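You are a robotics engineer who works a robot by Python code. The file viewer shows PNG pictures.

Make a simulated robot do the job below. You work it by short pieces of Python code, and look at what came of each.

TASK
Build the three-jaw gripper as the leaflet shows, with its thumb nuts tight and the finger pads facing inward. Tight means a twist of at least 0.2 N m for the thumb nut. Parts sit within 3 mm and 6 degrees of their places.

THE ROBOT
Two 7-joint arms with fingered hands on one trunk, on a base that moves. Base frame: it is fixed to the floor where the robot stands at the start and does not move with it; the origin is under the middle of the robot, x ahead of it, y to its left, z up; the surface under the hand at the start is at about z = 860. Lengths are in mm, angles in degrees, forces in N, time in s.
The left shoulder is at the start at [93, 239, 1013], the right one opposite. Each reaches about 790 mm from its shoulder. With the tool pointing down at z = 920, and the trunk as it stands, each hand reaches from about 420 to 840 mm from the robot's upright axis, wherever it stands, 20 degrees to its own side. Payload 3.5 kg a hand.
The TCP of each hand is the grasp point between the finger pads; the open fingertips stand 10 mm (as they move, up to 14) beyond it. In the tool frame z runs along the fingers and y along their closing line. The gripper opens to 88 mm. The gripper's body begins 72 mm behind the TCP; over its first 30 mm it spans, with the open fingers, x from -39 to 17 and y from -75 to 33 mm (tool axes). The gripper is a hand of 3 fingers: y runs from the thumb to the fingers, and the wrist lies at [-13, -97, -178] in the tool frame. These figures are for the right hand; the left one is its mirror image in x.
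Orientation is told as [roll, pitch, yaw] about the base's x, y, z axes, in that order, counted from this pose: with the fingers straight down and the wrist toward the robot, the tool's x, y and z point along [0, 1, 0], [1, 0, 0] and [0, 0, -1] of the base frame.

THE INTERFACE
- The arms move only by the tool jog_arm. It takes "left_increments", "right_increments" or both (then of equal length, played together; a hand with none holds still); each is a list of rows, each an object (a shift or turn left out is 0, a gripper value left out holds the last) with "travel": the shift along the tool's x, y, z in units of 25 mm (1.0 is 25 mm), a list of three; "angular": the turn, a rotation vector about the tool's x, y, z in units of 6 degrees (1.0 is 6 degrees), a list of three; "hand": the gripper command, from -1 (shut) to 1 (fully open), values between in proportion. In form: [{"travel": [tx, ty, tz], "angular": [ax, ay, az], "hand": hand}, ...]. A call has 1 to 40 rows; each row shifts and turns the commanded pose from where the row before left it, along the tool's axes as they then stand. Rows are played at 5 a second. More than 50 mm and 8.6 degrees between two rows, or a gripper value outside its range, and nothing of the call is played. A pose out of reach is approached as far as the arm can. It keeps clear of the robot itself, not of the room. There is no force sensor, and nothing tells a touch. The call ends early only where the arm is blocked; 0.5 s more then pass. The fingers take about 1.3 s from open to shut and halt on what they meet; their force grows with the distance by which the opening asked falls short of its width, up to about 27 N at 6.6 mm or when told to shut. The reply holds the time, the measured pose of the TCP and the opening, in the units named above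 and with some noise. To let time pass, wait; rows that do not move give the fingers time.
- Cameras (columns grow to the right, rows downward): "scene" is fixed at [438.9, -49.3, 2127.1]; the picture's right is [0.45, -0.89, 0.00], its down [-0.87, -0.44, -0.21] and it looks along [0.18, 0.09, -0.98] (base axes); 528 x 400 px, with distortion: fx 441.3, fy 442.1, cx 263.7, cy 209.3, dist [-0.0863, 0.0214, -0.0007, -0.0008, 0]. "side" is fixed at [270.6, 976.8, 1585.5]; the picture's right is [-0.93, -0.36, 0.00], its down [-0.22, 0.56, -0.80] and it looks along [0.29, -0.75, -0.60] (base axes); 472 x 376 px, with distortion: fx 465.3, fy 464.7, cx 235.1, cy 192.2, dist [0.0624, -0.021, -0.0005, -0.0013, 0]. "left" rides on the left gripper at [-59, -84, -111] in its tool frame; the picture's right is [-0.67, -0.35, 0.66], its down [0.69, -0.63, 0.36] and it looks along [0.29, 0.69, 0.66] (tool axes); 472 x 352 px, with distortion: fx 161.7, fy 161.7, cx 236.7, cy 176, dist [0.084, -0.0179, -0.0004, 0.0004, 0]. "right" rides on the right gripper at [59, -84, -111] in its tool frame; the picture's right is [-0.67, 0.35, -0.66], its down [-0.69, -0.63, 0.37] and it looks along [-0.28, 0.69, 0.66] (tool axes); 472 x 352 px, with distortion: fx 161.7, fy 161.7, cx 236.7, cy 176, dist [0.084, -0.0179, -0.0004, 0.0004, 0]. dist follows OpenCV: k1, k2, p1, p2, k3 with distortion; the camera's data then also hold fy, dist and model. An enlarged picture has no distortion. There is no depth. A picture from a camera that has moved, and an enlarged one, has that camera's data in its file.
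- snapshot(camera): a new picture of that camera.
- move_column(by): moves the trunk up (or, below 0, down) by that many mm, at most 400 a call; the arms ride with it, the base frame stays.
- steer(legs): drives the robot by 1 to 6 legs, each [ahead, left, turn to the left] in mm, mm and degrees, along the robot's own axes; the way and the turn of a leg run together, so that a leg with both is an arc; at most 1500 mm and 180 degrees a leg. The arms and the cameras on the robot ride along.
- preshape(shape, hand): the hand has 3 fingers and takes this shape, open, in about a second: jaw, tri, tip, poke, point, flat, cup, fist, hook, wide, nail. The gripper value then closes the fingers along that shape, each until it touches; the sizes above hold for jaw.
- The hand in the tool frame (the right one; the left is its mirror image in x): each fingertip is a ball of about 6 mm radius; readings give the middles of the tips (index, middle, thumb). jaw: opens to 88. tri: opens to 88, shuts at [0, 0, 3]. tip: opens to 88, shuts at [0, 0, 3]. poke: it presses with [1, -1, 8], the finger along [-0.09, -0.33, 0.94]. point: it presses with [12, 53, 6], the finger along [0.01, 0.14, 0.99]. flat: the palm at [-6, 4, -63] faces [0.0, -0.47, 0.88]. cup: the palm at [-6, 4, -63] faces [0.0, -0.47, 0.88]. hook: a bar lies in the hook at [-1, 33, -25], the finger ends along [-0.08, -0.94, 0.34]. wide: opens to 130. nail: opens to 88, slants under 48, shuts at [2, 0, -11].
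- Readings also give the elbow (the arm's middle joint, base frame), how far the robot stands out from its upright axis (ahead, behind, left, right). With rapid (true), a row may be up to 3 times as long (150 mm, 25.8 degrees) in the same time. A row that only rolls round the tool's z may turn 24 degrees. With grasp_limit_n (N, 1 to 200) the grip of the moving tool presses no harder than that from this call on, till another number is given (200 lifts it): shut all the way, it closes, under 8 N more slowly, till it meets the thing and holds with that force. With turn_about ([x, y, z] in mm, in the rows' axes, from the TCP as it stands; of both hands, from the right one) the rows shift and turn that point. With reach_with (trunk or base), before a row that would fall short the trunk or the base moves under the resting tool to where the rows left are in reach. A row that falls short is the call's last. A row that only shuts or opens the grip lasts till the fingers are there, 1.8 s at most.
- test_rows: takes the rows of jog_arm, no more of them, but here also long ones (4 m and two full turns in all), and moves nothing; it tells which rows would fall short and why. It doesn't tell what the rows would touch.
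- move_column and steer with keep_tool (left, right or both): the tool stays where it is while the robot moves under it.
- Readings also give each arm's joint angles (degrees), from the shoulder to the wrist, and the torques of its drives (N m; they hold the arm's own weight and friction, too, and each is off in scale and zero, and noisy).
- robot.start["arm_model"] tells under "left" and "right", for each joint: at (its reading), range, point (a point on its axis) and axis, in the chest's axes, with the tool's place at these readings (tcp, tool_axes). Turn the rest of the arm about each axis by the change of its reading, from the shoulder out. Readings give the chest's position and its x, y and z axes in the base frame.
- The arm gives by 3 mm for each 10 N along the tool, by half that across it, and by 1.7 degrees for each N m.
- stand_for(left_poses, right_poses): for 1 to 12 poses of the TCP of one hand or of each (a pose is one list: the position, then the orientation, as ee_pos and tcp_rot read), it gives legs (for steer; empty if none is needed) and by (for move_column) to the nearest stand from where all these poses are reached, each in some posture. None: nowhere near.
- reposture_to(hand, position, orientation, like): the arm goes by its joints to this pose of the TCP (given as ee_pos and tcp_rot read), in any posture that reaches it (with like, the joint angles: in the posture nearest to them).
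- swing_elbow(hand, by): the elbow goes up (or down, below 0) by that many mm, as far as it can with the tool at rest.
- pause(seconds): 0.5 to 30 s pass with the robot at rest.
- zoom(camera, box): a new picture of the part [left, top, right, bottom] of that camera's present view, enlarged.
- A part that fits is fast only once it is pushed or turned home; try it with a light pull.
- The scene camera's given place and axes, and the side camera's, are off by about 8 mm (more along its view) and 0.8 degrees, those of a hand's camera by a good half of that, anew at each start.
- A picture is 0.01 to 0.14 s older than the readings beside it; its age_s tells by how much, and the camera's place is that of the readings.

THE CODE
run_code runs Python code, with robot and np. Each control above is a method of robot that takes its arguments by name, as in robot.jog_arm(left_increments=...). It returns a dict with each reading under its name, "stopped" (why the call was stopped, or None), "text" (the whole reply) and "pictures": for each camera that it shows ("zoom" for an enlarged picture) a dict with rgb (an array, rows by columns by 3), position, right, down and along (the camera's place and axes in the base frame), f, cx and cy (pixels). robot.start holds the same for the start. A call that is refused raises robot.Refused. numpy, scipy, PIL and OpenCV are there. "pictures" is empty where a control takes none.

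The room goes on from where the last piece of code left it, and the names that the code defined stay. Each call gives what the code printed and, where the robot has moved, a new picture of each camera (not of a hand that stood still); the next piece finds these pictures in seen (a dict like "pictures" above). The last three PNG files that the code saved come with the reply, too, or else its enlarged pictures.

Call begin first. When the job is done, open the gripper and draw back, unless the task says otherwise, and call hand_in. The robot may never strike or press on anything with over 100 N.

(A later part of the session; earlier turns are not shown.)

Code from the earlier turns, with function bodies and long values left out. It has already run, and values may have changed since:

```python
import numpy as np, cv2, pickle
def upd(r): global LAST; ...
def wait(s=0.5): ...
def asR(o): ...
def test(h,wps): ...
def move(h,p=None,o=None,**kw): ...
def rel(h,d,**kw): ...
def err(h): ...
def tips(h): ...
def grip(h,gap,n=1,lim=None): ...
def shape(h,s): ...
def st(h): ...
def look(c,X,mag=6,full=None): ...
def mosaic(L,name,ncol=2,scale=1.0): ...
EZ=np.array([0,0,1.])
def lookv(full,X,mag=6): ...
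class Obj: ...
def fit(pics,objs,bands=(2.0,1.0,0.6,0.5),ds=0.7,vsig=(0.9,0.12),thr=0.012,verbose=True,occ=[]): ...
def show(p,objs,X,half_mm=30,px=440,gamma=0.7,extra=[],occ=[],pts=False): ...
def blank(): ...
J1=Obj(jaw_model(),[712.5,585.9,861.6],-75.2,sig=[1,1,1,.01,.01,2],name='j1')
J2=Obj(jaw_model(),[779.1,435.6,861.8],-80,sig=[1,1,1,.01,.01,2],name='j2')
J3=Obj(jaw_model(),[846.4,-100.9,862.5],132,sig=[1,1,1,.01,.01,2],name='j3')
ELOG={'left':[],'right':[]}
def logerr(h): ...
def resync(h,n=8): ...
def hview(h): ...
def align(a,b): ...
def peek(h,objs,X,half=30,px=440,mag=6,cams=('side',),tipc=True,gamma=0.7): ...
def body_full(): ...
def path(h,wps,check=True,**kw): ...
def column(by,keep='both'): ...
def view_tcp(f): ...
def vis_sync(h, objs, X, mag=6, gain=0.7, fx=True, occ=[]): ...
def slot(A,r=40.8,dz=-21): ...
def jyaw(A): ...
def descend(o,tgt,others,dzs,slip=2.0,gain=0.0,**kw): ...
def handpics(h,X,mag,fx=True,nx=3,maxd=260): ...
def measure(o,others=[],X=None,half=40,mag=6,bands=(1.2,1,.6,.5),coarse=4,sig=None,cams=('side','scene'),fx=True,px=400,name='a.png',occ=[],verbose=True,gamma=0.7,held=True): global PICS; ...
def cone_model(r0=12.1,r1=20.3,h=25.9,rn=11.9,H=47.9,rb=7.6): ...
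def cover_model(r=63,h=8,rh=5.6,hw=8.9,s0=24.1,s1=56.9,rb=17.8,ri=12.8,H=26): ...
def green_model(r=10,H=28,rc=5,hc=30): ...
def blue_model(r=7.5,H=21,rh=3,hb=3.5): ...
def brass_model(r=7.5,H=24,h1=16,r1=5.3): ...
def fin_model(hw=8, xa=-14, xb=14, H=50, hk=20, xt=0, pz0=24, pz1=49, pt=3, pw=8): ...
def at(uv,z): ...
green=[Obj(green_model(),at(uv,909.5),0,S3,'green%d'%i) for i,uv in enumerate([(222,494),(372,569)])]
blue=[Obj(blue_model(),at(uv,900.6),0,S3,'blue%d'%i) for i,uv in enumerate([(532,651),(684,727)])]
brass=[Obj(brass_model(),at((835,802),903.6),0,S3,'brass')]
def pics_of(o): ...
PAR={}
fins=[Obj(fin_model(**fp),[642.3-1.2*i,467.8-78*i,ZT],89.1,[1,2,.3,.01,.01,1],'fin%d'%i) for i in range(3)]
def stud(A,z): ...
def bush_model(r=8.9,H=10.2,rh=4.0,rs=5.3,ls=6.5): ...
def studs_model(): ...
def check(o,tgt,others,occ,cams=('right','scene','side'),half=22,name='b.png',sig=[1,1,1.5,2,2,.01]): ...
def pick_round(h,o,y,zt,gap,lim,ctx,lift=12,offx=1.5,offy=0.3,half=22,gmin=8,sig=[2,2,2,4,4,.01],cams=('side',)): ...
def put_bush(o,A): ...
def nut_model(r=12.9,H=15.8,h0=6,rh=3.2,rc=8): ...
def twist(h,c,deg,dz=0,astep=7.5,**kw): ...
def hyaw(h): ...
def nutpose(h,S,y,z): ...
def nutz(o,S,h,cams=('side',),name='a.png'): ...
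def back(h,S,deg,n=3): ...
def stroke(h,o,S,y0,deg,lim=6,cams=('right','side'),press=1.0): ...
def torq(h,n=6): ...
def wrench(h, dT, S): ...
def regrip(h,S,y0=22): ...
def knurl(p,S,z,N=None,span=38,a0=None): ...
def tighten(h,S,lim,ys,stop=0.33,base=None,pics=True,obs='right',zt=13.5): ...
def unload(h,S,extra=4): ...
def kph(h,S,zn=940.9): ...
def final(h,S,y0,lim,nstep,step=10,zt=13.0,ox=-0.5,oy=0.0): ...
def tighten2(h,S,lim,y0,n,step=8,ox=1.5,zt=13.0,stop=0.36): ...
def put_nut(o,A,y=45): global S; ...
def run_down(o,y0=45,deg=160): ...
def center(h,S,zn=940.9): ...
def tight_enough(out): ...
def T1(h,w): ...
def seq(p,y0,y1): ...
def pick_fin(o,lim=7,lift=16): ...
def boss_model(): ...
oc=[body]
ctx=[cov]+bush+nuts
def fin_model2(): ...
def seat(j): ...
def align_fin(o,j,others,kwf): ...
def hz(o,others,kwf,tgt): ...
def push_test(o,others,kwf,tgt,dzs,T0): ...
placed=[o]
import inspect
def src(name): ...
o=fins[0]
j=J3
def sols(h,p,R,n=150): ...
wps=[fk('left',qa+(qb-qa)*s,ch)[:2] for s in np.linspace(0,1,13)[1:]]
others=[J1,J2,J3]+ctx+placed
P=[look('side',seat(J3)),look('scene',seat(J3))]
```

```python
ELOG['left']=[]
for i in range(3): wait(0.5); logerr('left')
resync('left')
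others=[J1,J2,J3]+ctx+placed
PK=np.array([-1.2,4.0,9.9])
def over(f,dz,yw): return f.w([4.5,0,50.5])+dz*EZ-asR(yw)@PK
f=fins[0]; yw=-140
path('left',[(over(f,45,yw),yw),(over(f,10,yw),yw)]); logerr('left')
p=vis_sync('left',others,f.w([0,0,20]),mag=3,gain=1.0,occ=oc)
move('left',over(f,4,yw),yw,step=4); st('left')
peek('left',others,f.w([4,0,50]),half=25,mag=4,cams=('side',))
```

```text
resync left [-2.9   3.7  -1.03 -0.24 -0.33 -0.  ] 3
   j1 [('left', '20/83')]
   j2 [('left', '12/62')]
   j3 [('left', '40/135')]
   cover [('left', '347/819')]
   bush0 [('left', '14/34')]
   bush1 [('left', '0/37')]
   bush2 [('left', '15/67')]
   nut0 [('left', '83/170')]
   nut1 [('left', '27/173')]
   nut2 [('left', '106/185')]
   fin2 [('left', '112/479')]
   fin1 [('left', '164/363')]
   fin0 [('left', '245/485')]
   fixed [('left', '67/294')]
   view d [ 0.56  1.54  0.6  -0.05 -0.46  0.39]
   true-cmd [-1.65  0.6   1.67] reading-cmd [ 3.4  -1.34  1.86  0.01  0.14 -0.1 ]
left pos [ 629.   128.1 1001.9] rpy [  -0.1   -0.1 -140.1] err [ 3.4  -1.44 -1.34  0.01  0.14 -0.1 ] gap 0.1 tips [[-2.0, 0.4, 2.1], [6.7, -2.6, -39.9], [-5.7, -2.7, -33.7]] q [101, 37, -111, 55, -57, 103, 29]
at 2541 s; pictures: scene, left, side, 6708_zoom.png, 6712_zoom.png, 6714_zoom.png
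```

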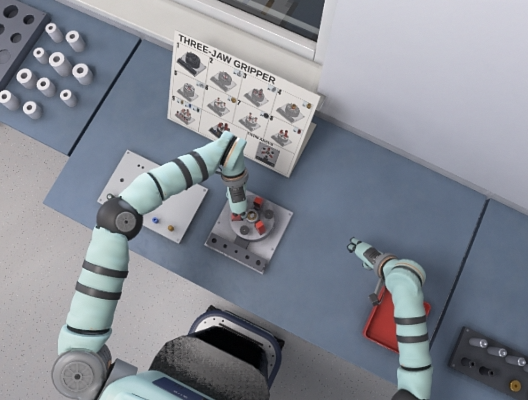

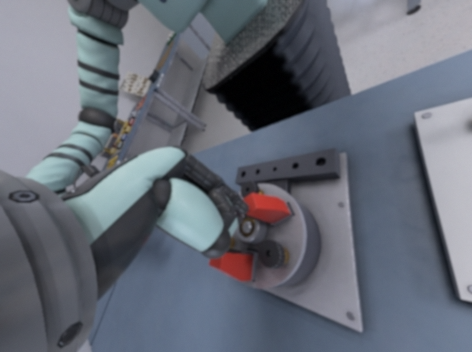

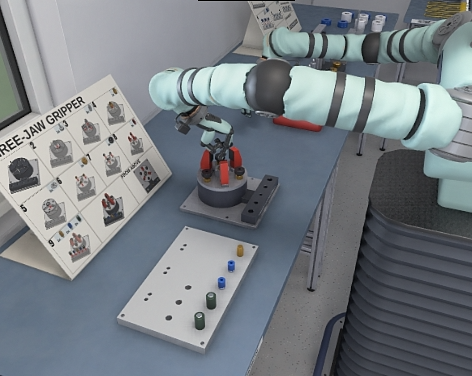

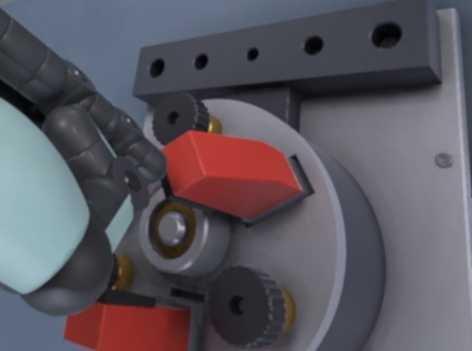

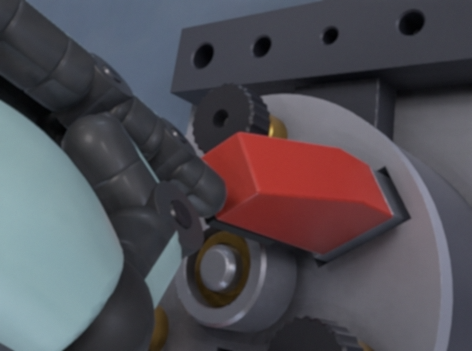

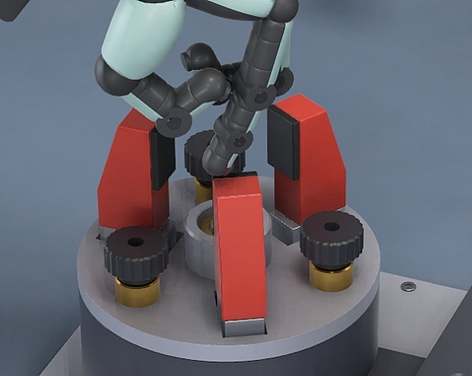

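```python
PK=np.array([-1.5,0.0,8.1])
def zrow(f,camn='side'):
    g=Obj(f.m,f.t.copy(),f.yaw(),[.01,.01,2,.01,.01,.01],'g'); p=look(camn,f.w([0,0,20])); fit([p],[g],bands=(1.2,.8,.5),coarse=2,verbose=False); return g.t[2],p
def press(f,Fmax=20,nmax=9,camn='side',first=3):
    T0=torq('left',3); z0,p0=zrow(f,camn); d=0
    for i in range(nmax):
        dz=first if i==0 else 2; rel('left',[0,0,-dz],step=2); d+=dz
        w,_=wrench('left',torq('left',2)-T0,f.w([4,0,50])); z,p=zrow(f,camn)
        print('  d',d,'F',w[:3].round(1),'dz %.2f'%(z-z0),'tip',tips('left')[0],'err',err('left')[:3])
        if -w[2]>Fmax or np.linalg.norm(w[:2])>10 or np.linalg.norm(tips('left')[0][:2]-PK[:2])>7: break
    rel('left',[0,0,d+4],step=4); wait(0.5); z,p1=zrow(f,camn); print('after dz %.2f'%(z-z0))
    X=f.w([0,0,28]); mosaic([show(q,[],X,40,500) for q in (p0,p,p1)],'a.png',3)
move('left',over(f,3,yw),yw,step=4); press(f)
```

```text
d 3 F [-0.4 -0.6 -2.6] dz 0.14 tip [-1.9 -0.5  2.7] err [ 4.45 -2.21 -0.85]
  d 5 F [-0.5  0.6 -5.8] dz 0.09 tip [-1.7 -2.   2. ] err [ 5.25 -0.91  0.75]
  d 7 F [ 1.1  1.3 -4.7] dz 0.17 tip [-4.2 -7.7 -1.8] err [ 4.85 -0.71 -0.25]
after dz 0.07
at 2551 s; pictures: scene, left, side, a.png
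```

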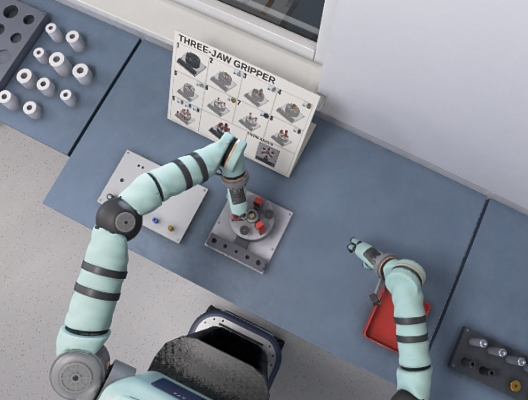

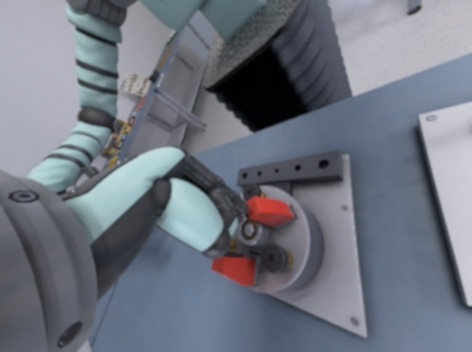

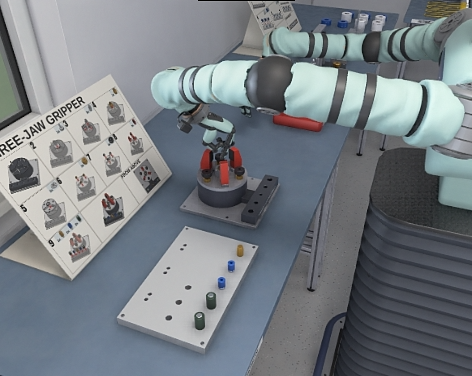

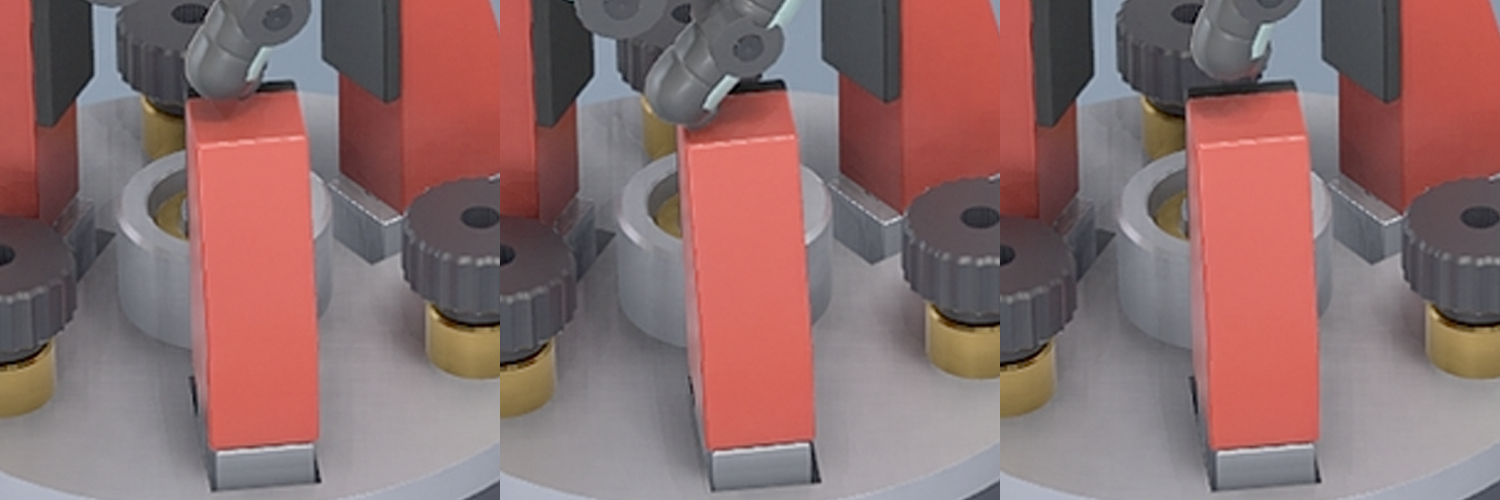

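```python
rel('left',[0,0,15]); 
r=upd(robot.jog_arm(left_increments=[{'travel':[0,0,0]}]*2,grasp_limit_n=200)); wait(1.0); st('left')
U=np.array([0.09,-0.33,0.94]); U/=np.linalg.norm(U)
def pokeR(yw):
    R=asR(yw); return align(R@U,-EZ)@R
TIPC=np.array([-1.5,0.5,2.3])
def over(X,dz,R): return np.array(X,float)+(dz+6)*EZ-R@TIPC
Rp=pokeR(-140); Xf=f.w([4.5,0,50.5])
print(test('left',[(over(Xf,20,Rp),Rp),(over(Xf,-8,Rp),Rp)]))
move('left',over(Xf,12,Rp),Rp); logerr('left'); st('left')
p=vis_sync('left',others,f.w([0,0,20]),mag=3,gain=1.0,occ=oc)
move('left',over(Xf,3,Rp),Rp,step=4); st('left')
peek('left',others,f.w([4,0,50]),half=25,mag=4,cams=('side',))
```

```text
left pos [ 627.   124.9 1018.9] rpy [  -0.1   -0.1 -140.1] err [ 4.35 -1.91 -0.55  0.01  0.14 -0.1 ] gap 0.1 tips [[-1.9, 1.0, 2.0], [6.7, -2.6, -39.9], [-5.7, -2.7, -33.7]] q [102, 37, -111, 56, -56, 103, 30]
left hand would fall short: row 2, 3 (row 2: the arm is stretched; short by 1.0 mm and 4.0 degrees; the last pose is in reach with the trunk moved by -150.0 mm; with reach_with the robot looks for a place from which the rows are in reach)
left fingertips at the last pose, as now bent (base frame): [[626.0, 126.0, 987.0], [647.0, 128.0, 1024.0], [638.0, 136.0, 1020.0]]
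Traceback (most recent call last):
  File "code142", line 10, in <module>
    move('left',over(Xf,12,Rp),Rp); logerr('left'); st('left')
    ~~~~^^^^^^^^^^^^^^^^^^^^^^^^^^
RuntimeError: left hand would fall short: row 2 (row 2: the arm is stretched; short by 2.0 mm and 4.0 degrees; the last pose is in reach with the trunk moved by -150.0 mm; with reach_with the robot looks for a place from which the rows are in reach)
at 2553 s; pictures: scene, left, side
```

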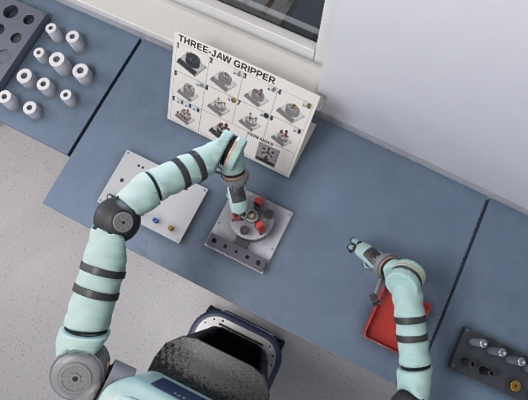

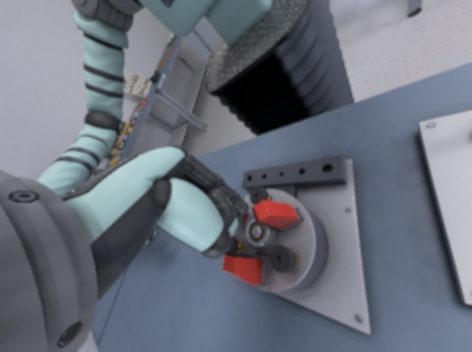

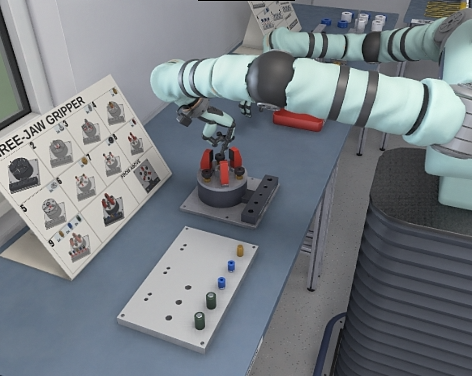

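```python
rel('left',[0,0,50],step=10)
path('left',[((610,280,1090),-120),((600,400,1100),-90)]); st('left')
back=wps[::-1][1:]+[(np.array([600,430,1090.]),asR(0))]
print(test('left',back+[((600,300,1060),0),((680,95,1000),pokeR(-20))]))
path('left',back,step=25,astep=6); st('left')
```

```text
left pos [ 596.7  396.8 1100.7] rpy [  0.1  -0.  -90.1] err [-3.3 -3.2  0.7 -0.  -0.1 -0.1] gap 0.1 tips [[-1.9, 1.0, 2.0], [6.7, -2.6, -39.9], [-5.7, -2.7, -33.7]] q [108, 81, -118, 70, -52, 95, 54]
every row is in reach
left fingertips at the last pose, as now bent (base frame): [[687.0, 92.0, 998.0], [675.0, 110.0, 1035.0], [672.0, 98.0, 1031.0]]
left pos [ 598.   426.7 1089.4] rpy [-0.  -0.4 -0.1] err [-2.  -3.3 -0.6 -0.  -0.4 -0.1] gap 0.1 tips [[-1.9, 1.0, 2.0], [6.7, -2.6, -39.9], [-5.7, -2.7, -33.7]] q [118, 101, -122, 108, 100, -48, 44]
at 2571 s; pictures: scene, left, side
```

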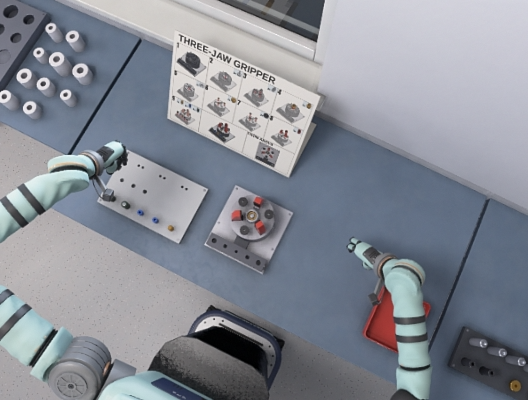

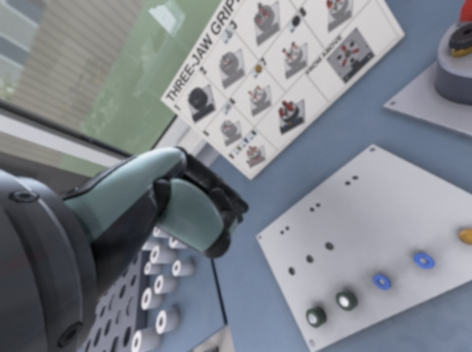

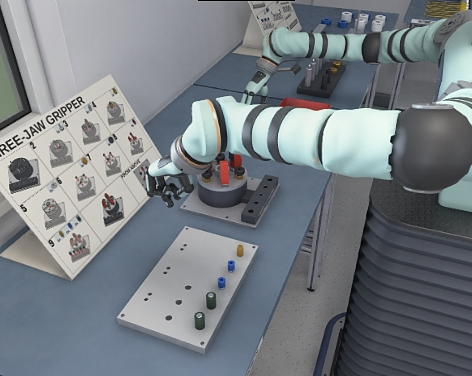

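```python
ELOG['left']=[]
Rp=pokeR(10)
path('left',[((600,280,1070),0),(over(Xf,50,Rp),Rp)]); logerr('left')
for i in range(2): wait(0.5); logerr('left')
resync('left')
move('left',over(Xf,12,Rp),Rp,step=10); st('left')
p=vis_sync('left',others,f.w([0,0,20]),mag=3,gain=1.0,occ=oc)
move('left',over(Xf,3,Rp),Rp,step=4); st('left')
peek('left',others,f.w([4,0,50]),half=25,mag=4,cams=('side',))
```

```text
resync left [ 6.7  -2.44 -1.75  0.44 -0.31  0.26] 3
left pos [ 619.7  129.3 1009.5] rpy [ -5.7 -18.9  10.7] err [-0.53 -0.17  0.28  0.09  0.03 -0.24] gap 0.1 tips [[-1.9, 1.0, 2.0], [6.7, -2.6, -39.9], [-5.7, -2.7, -33.7]] q [106, 52, -114, 124, 54, -87, 155]
   j1 [('left', '11/26')]
   j2 [('left', '7/24')]
   j3 [('left', '85/141')]
   cover [('left', '245/709')]
   bush0 [('left', '32/52')]
   bush1 [('left', '10/32')]
   bush2 []
   nut0 [('left', '105/228')]
   nut1 [('left', '2/4')]
   nut2 [('left', '101/163')]
   fin2 [('left', '103/290')]
   fin1 [('left', '122/211')]
   fin0 [('left', '221/611')]
   fixed [('left', '20/32')]
   view d [-0.73 -0.06  1.93 -0.3   0.3  -0.2 ]
   true-cmd [ 0.82 -1.88  4.05] reading-cmd [-0.53 -0.27  0.48  0.09  0.03 -0.24]
left pos [617.1 132.  996.5] rpy [ -5.7 -18.9  10.7] err [-3.13  2.53 -3.72  0.09  0.03 -0.24] gap 0.1 tips [[-1.9, 1.0, 2.0], [6.7, -2.6, -39.9], [-5.7, -2.7, -33.7]] q [104, 52, -114, 123, 52, -87, 156]
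at 2580 s; pictures: scene, left, side, 6766_zoom.png, 6771_zoom.png, 6773_zoom.png
```

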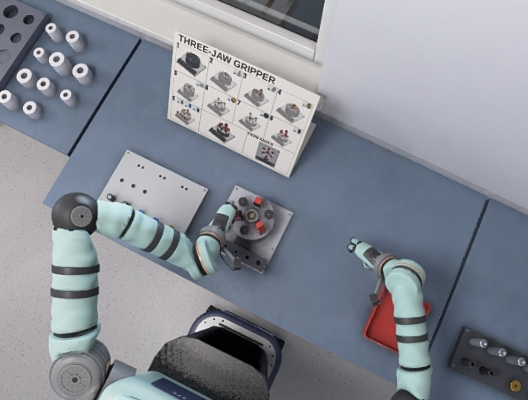

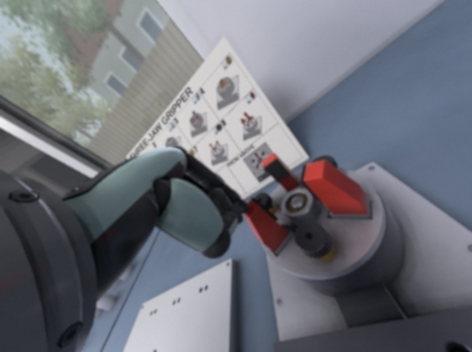

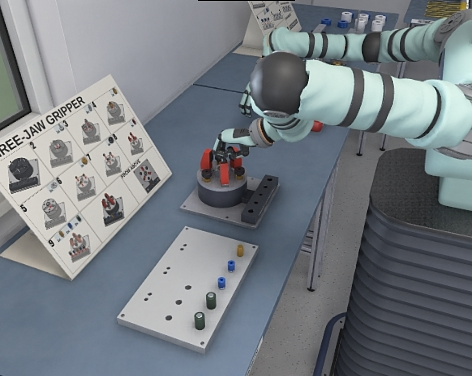

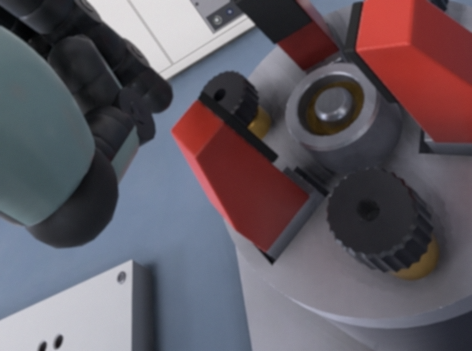

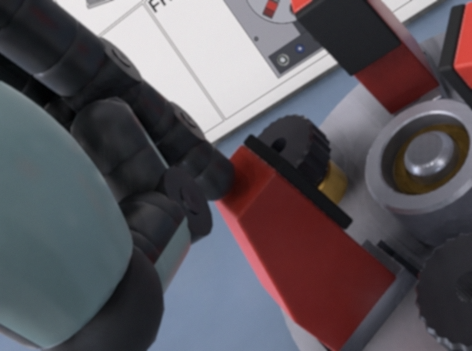

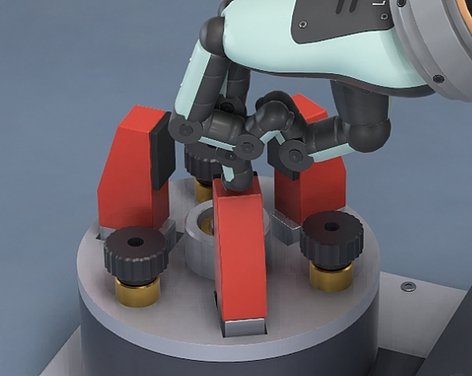

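```python
press(f,Fmax=19,nmax=8)
```

```text
d 3 F [-1.1  0.4 -3.7] dz 0.01 tip [-2.  -0.6  1.4] err [-2.33  1.93 -1.22]
  d 5 F [-2.5 -0.8 -8.8] dz 0.15 tip [-2.2 -2.5  1.2] err [-0.83  1.93 -0.22]
  d 7 F [ -4.3  -0.2 -14.3] dz 0.23 tip [-2.7 -4.3  0.5] err [-0.53  2.63  3.08]
  d 9 F [ -4.3  -1.1 -18.2] dz 0.21 tip [-3.9 -4.5 -0.3] err [-1.23  2.13  3.88]
  d 11 F [ -4.8   0.  -20.4] dz 0.11 tip [-3.2 -4.6 -0.3] err [-1.13  0.83  6.08]
after dz -0.05
at 2593 s; pictures: scene, left, side, a.png
```

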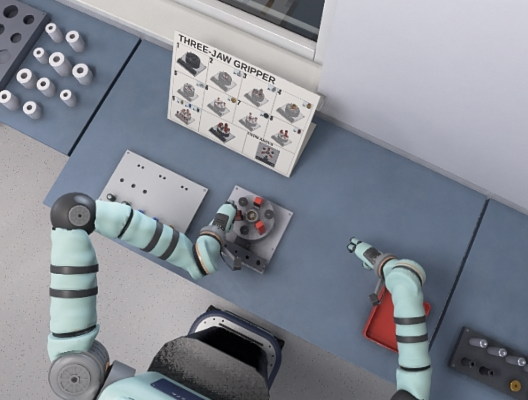

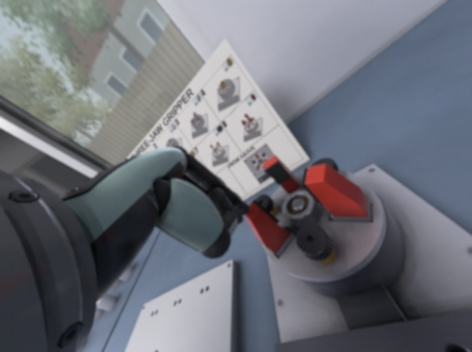

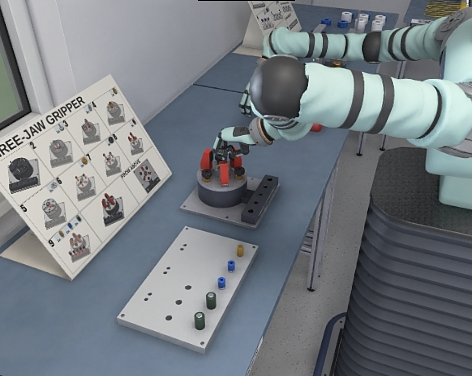

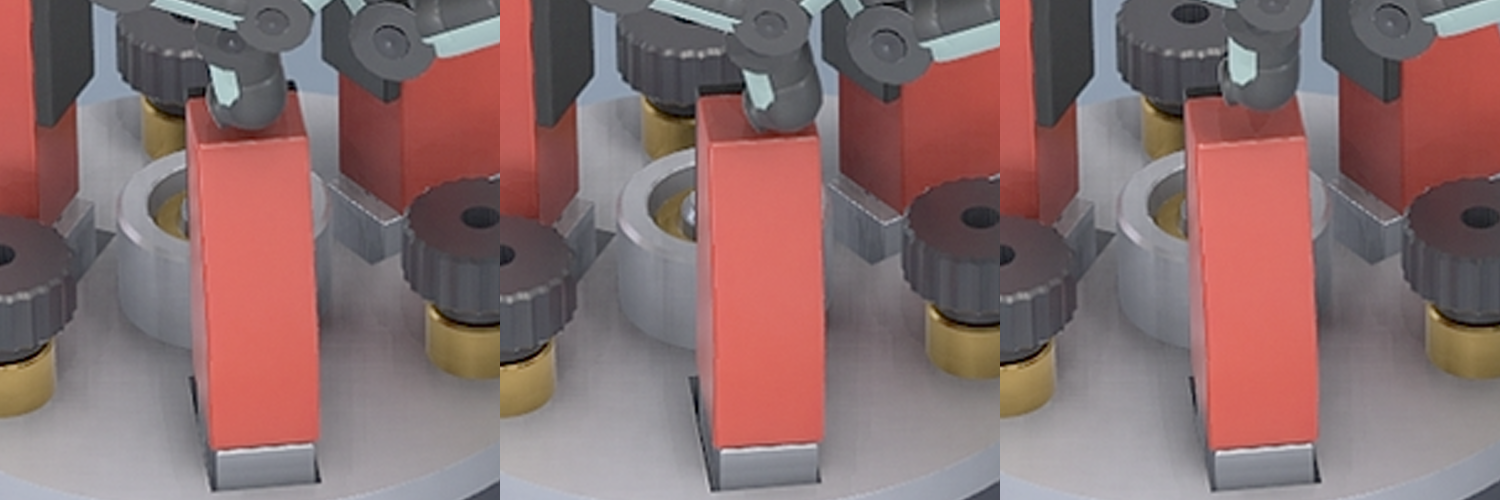

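```python
for f in (fins[2],):
    Xf=f.w([4.5,0,50.5])
    rel('left',[0,0,25],step=10); path('left',[(over(Xf,30,Rp),Rp),(over(Xf,12,Rp),Rp)],step=15)
    p=vis_sync('left',others,f.w([0,0,20]),mag=3,gain=1.0,occ=oc)
    move('left',over(Xf+np.array([1.5,0,0]),3,Rp),Rp,step=4); st('left')
    peek('left',others,f.w([4,0,50]),half=25,mag=4,cams=('side',))
```

```text
j1 [('left', '54/90')]
   j2 [('left', '0/5')]
   j3 [('left', '30/113')]
   cover [('left', '373/691')]
   bush0 [('left', '23/101')]
   bush1 [('left', '3/38')]
   bush2 [('left', '43/89')]
   nut0 [('left', '65/177')]
   nut1 [('left', '91/233')]
   nut2 [('left', '48/254')]
   fin2 [('left', '296/449')]
   fin1 [('left', '154/407')]
   fin0 [('left', '80/472')]
   fixed [('left', '41/64'), ('left', '11/32')]
   view d [ 2.25 -0.42  0.11  0.09  0.17  0.14]
   true-cmd [ 2.98 -1.66 -1.67] reading-cmd [-0.17  2.02 -2.39  0.16  0.14 -0.1 ]
left pos [617.3  67.1 997.7] rpy [ -5.8 -18.9  10.8] err [-3.77  3.02 -1.39 -0.01  0.01 -0.17] gap 0.1 tips [[-1.9, -0.7, 2.1], [6.7, -2.6, -39.9], [-5.7, -2.7, -33.7]] q [103, 40, -109, 117, 60, -94, 159]
at 2599 s; pictures: scene, left, side, 6818_zoom.png, 6822_zoom.png, 6824_zoom.png
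```

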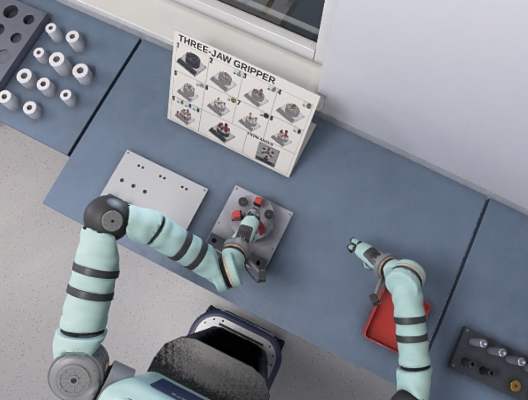

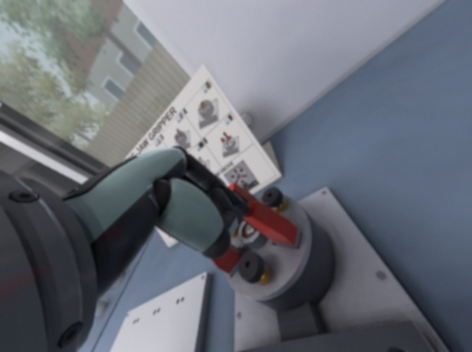

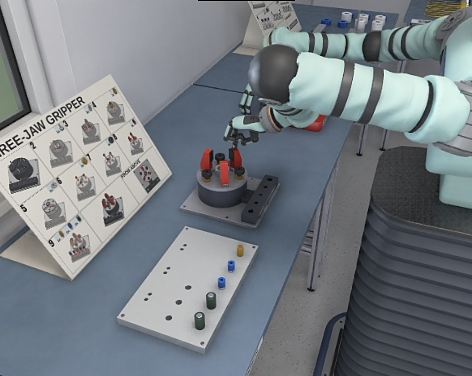

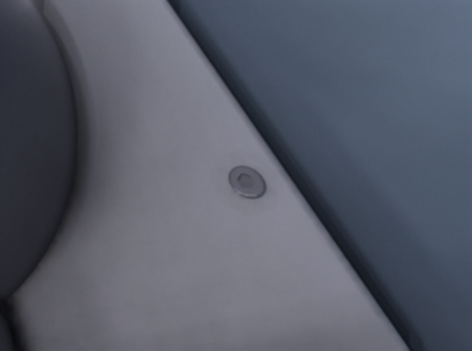

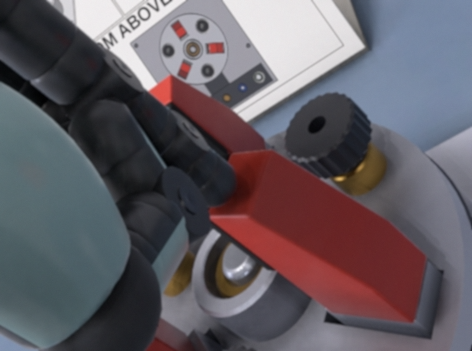

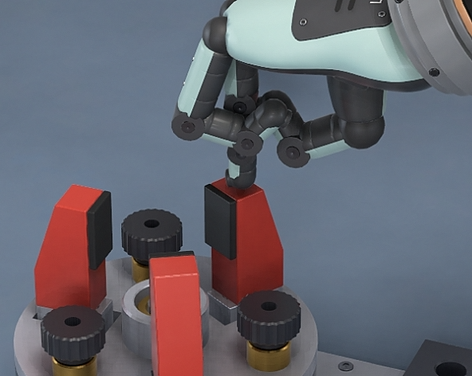

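```python
press(f,Fmax=18,nmax=7)
f=fins[1]; Xf=f.w([4.5,0,50.5])
rel('left',[0,0,25],step=10); path('left',[(over(Xf,30,Rp),Rp),(over(Xf,14,Rp),Rp)],step=15)
p=vis_sync('left',others,f.w([0,0,20]),mag=3,gain=0.8,occ=oc)
move('left',over(Xf+np.array([1.5,0,0]),4,Rp),Rp,step=4); st('left')
mosaic([show(look('side',Xf),[],Xf+np.array([-30,0,0]),70,600),show(lookv(hview('left'),Xf,4),[],Xf,30,600)],'b.png',2)
```

```text
d 3 F [ 0.3  0.3 -0.8] dz 0.01 tip [-1.6  0.8  4. ] err [-3.87  3.12 -0.59]
  d 5 F [-0.  -0.4 -5.7] dz 0.02 tip [-1.6  0.8  4. ] err [-3.57  3.12  1.91]
  d 7 F [ -0.5  -1.  -10.2] dz 0.01 tip [-1.6  0.8  4. ] err [-3.57  3.12  4.11]
  d 9 F [  0.   -1.2 -12.9] dz 0.02 tip [-2.2 -0.2  2.6] err [-2.17  3.72  6.01]
  d 11 F [  0.7  -1.6 -17.5] dz 0.02 tip [-2.2  0.3  3. ] err [-3.77  3.52  6.21]
  d 13 F [  0.1  -1.3 -21.1] dz 0.01 tip [-2.4  0.3  3.1] err [-3.47  3.62  7.91]
after dz 0.04
   j1 []
   j2 [('left', '28/44')]
   j3 []
   cover [('left', '120/250')]
   bush0 [('left', '54/76')]
   bush1 []
   bush2 [('left', '25/39')]
   nut0 []
   nut1 [('left', '81/228')]
   nut2 [('left', '74/229')]
   fin2 [('left', '133/205')]
   fin1 [('left', '370/478')]
   fin0 [('left', '54/72')]
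   fixed []
   view d [ 0.19 -0.17  1.68 -0.12 -0.27  0.14]
   true-cmd [-2.3   1.53  0.33] reading-cmd [-3.25  4.17 -1.25  0.09  0.03 -0.04]
left pos [674.4  98.5 998.9] rpy [ -5.7 -19.   10.8] err [-2.45  2.87 -1.35  0.1  -0.07 -0.14] gap 0.1 tips [[-2.4, 0.3, 3.1], [6.7, -2.6, -39.9], [-5.7, -2.7, -33.7]] q [101, 45, -109, 108, 54, -80, 146]
at 2619 s; pictures: scene, left, side, a.png, b.png
```

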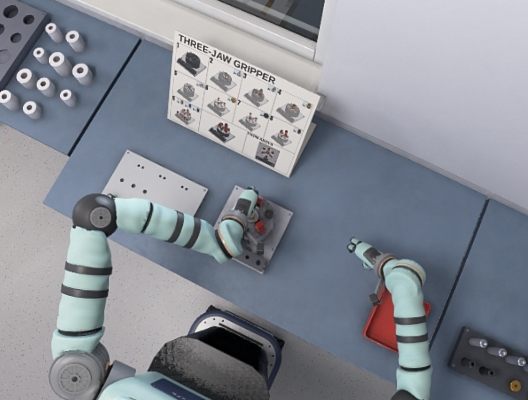

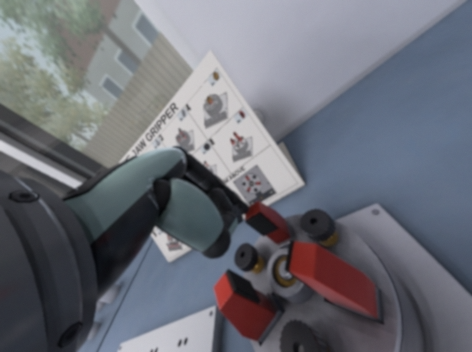

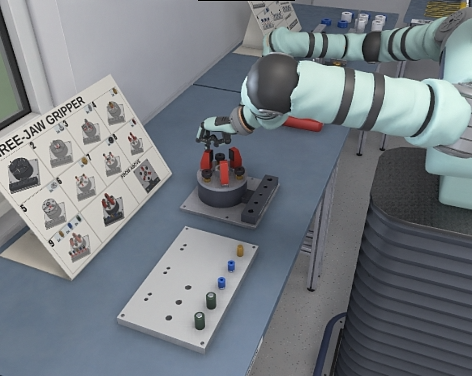

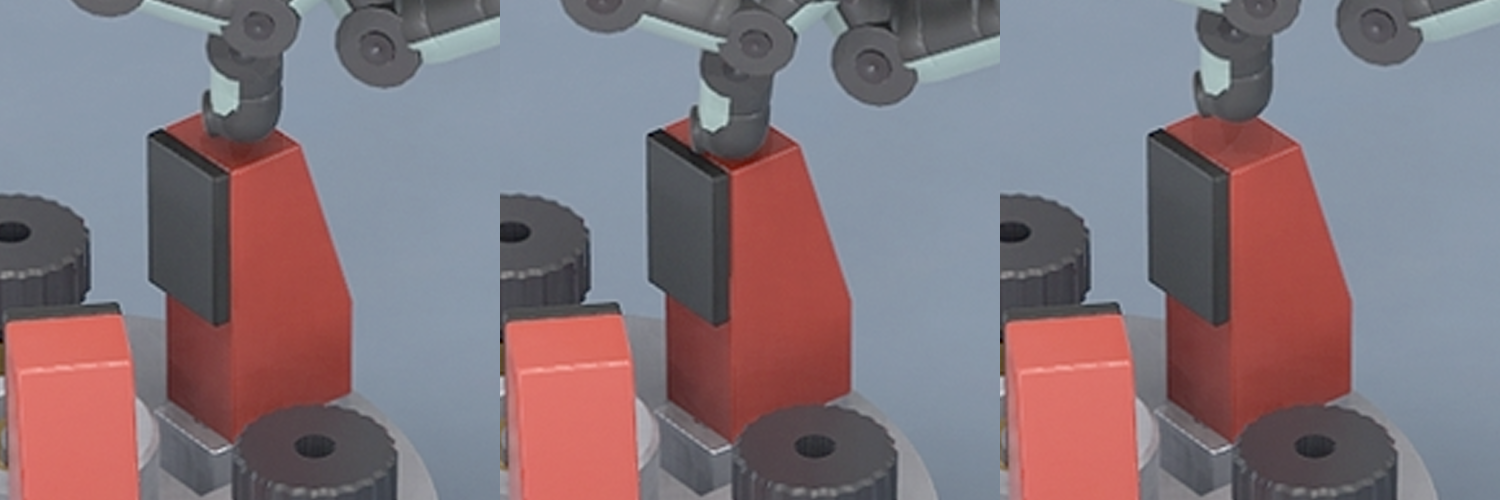

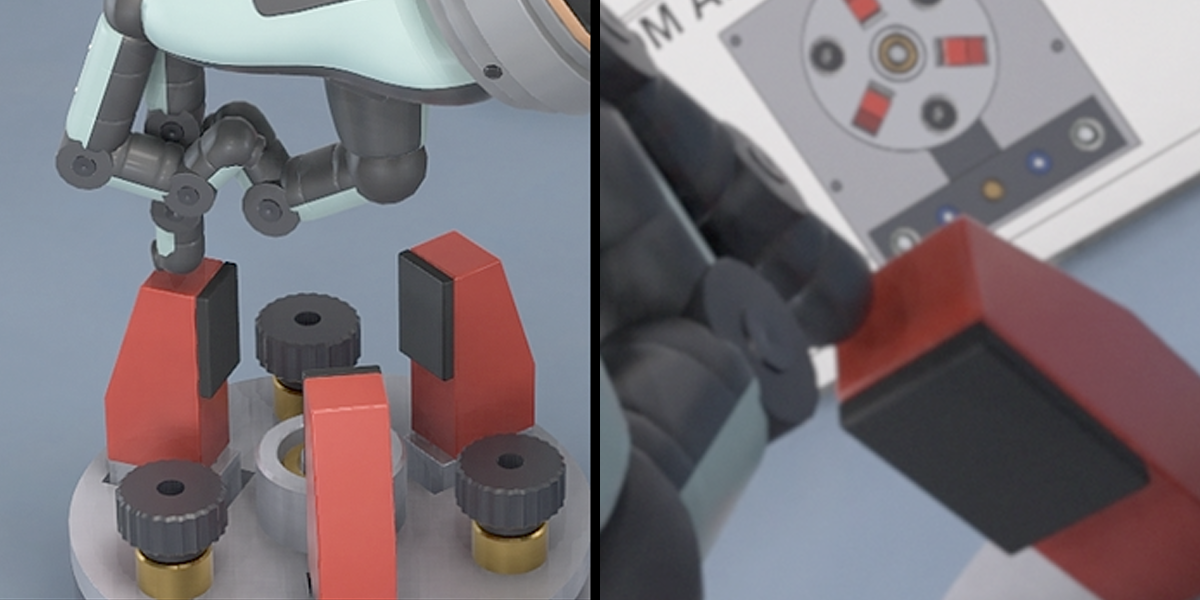

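```python
press(f,Fmax=18,nmax=7)
rel('left',[0,0,40],step=10)
path('left',[((600,200,1060),0),((540,330,1020),0)]); shape('left','jaw'); grip('left',36,lim=6); st('left')
ELOG['left']=[]
for i in range(3): wait(0.5); logerr('left')
resync('left')
for g in green+blue+brass: print(g)
print(PAR)
```

```text
d 3 F [ 0.   0.2 -0. ] dz 0.02 tip [-2.4  0.3  3.1] err [-1.65  3.37 -1.75]
  d 5 F [ 0.7 -0.2 -4.2] dz 0.04 tip [-2.4  0.3  3.1] err [-1.45  2.37 -0.25]
  d 7 F [-1.2 -1.  -6.3] dz -0.07 tip [-1.9 -0.5  1.5] err [-2.85  4.37 -0.15]
  d 9 F [  0.3  -0.3 -10.3] dz 0.04 tip [-1.9 -0.5  1.5] err [-2.85  4.27  1.75]
  d 11 F [  3.6   0.2 -14.5] dz 1.47 tip [-1.2  2.6  3.1] err [-3.25  2.27  6.35]
  d 13 F [  4.3  -0.  -18. ] dz 1.50 tip [-1.2  2.6  3.1] err [-5.35  2.17  7.65]
  d 15 F [  5.   -0.3 -22.5] dz 1.28 tip [-1.2  2.6  3.1] err [-5.55  2.07  9.45]
after dz 0.19
left pos [ 532.1  330.5 1019.2] rpy [-0.4 -0.1 -0.1] err [-7.9  0.5 -0.8 -0.4 -0.1 -0.1] gap 35.1 tips [[-4.2, 23.0, 2.7], [9.1, 24.5, 2.5], [0.2, -24.5, 3.3]] q [104, 100, -115, 132, 68, -52, 84]
resync left [-7.9  0.5 -0.8 -0.4 -0.1 -0.1] 3
green0 t=[519.1  496.43 879.32] yaw=-0.00 lean=[-0. -0.]
green1 t=[518.28 446.53 879.43] yaw=0.00 lean=[-0. -0.]
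blue0 t=[517.51 396.59 879.93] yaw=0.00 lean=[-0.  0.]
blue1 t=[516.71 346.62 879.95] yaw=0.00 lean=[-0.  0.]
brass t=[515.91 296.81 879.21] yaw=0.00 lean=[ 0. -0.]
{'bush_model': {'r': 8.9, 'H': 10.2, 'rh': 4.0}, 'nut_model': {'r': 12.9, 'H': 15.8, 'h0': 6.0, 'rh': 3.2, 'rc': 7.2}, 'green_model': {'r': 9.5, 'H': 28.3, 'rc': 4.9, 'hc': 30.0}, 'blue_model': {'r': 7.4, 'H': 20.8, 'rh': 3.0, 'hb': 3.6}, 'brass_model': {'r': 7.4, 'H': 24.3, 'h1': 15.7, 'r1': 5.3}}
at 2644 s; pictures: scene, left, side, a.png
```

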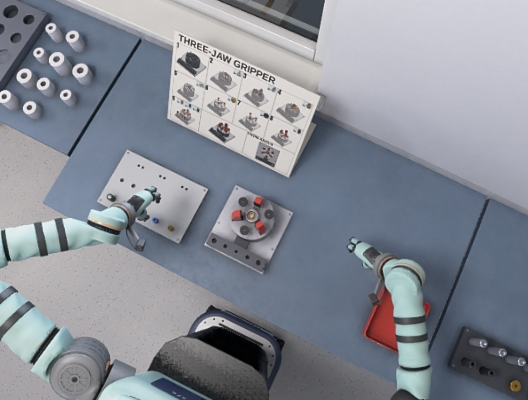

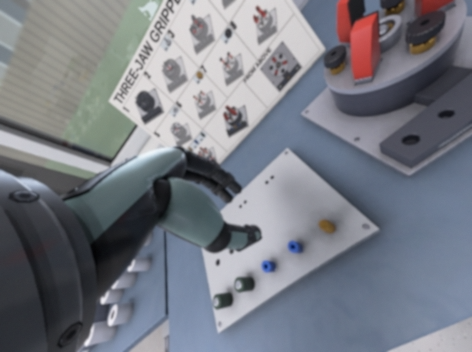

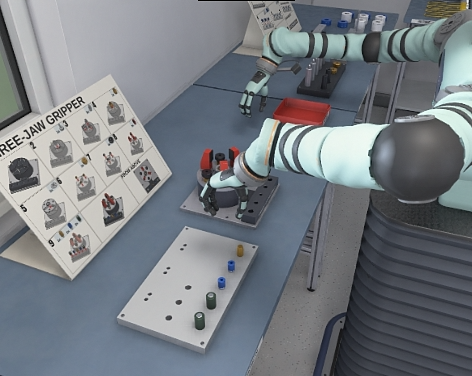

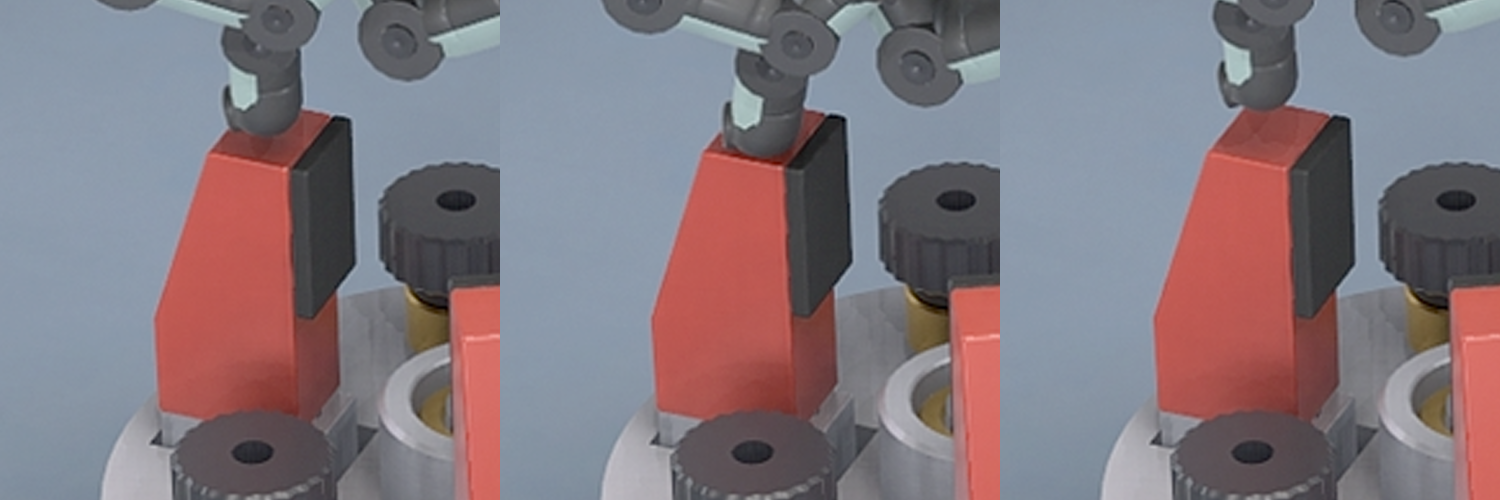

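```python
for yw in (-30,-15,0,15):
    print(yw,test('left',[((520,450,990),yw),((520,450,895),yw),((520,300,895),yw),((520,300,990),yw),((537,167,990),yw),((537,167,905),yw),((536,27,905),yw)]).split('\n')[0])
fits=green+blue+brass
for g in fits: g.sig=[1,1,.3,.01,.01,.01]
f_=hview('left'); P=[lookv(f_,blue[1].t,3),lookv(f_,green[1].t,4),look('side',blue[1].t),look('side',green[1].t)]
mosaic([show(P[0],fits,blue[1].t+10*EZ,70,480),show(P[2],fits,blue[1].t+10*EZ,60,480),show(P[3],fits,green[1].t+np.array([0,25,10]),50,480),show(P[0],[],brass[0].t+10*EZ,20,480)],'a.png',4)
for g in fits: g.sig=None
```

```text
-30 every row is in reach
-15 every row is in reach
0 every row is in reach
15 every row is in reach
at 2644 s; pictures: scene, side, a.png
```

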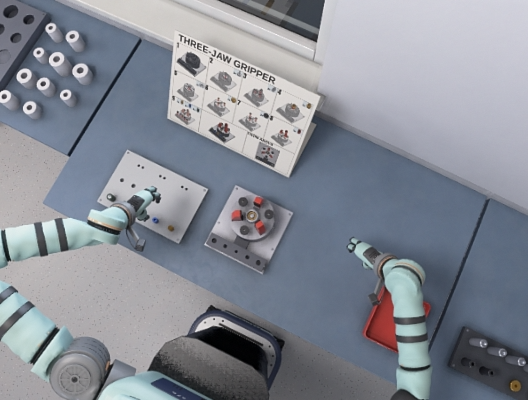

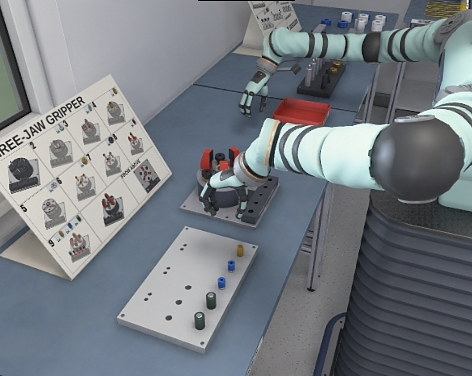

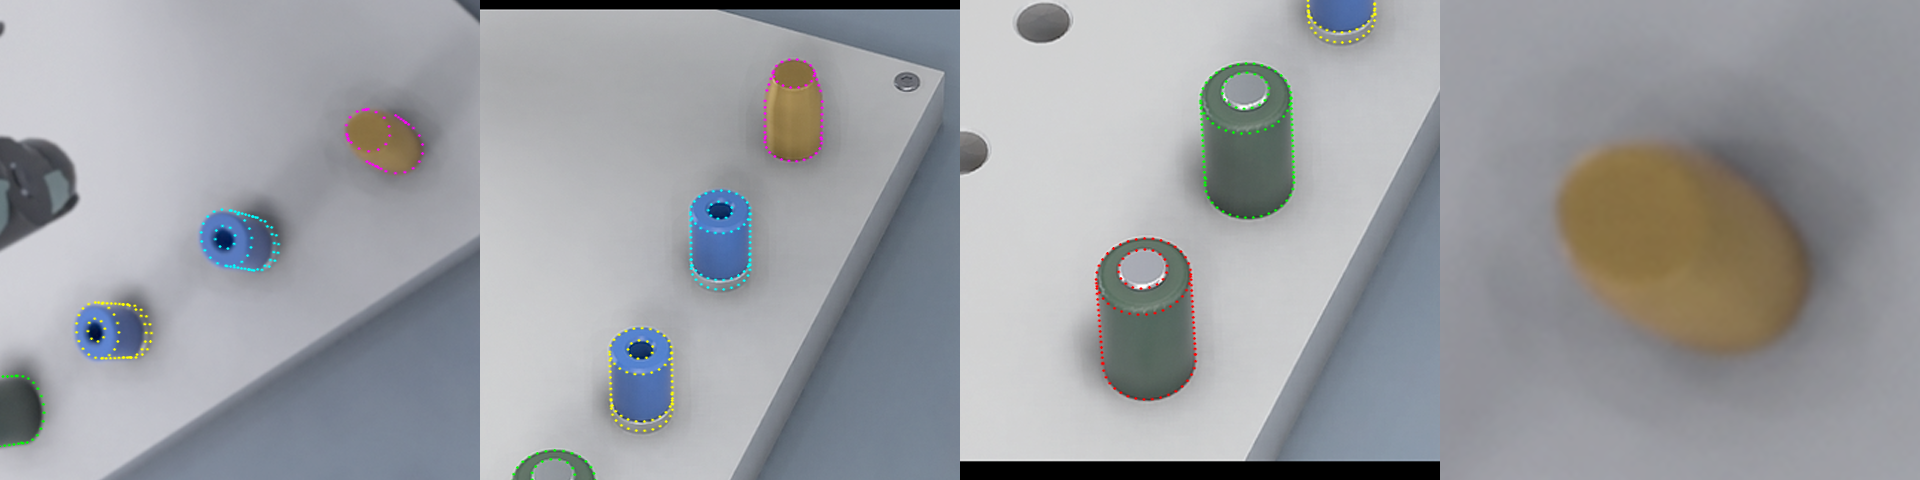

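```python
o=green[1]; o.zc=8
pick_round('left',o,0,22,33,6,fits,lift=20,half=28,gmin=12,cams=('side',))
mosaic([show(p,[],o.w([0,0,0]),22,600) for p in PICS],'b.png',2)
```

```text
green0 [('left', '45/251'), ('left', '53/237')]
   green1 [('left', '178/250')]
   blue0 [('left', '165/220')]
   blue1 []
   brass []
   fixed [('left', '11/25'), ('left', '25/32')]
   view d [ 0.86  0.4  -0.24  0.04  0.1   0.02]
   true-cmd [-0.93 -2.24 -1.8 ] reading-cmd [-2.85 -1.34 -2.44 -0.1   0.3  -0.2 ]
left pos [514.6 446.4 903.2] rpy [-0.1  0.3 -0.2] err [-3.35  1.36  1.76 -0.1   0.3  -0.2 ] gap 11.9 tips [[-5.2, 14.6, 4.5], [8.9, 10.6, 2.4], [-0.2, -12.8, 3.0]] q [80, 101, -116, 114, 38, -22, 82]
   green1 [('left', '192/250'), ('side', '207/252')]
   green1 t=[516.54 446.82 899.1 ] yaw=-0.02 lean=[-2.93 -0.69] sd [0.23 0.48 0.6  0.2  0.19 0.01]
   view d [ 1.06 -0.37  0.58 -0.    0.   -0.  ]
hp [ 1.81 -1.54 22.33] lifted 19.664256814457417
at 2654 s; pictures: scene, left, side, c.png, b.png
```

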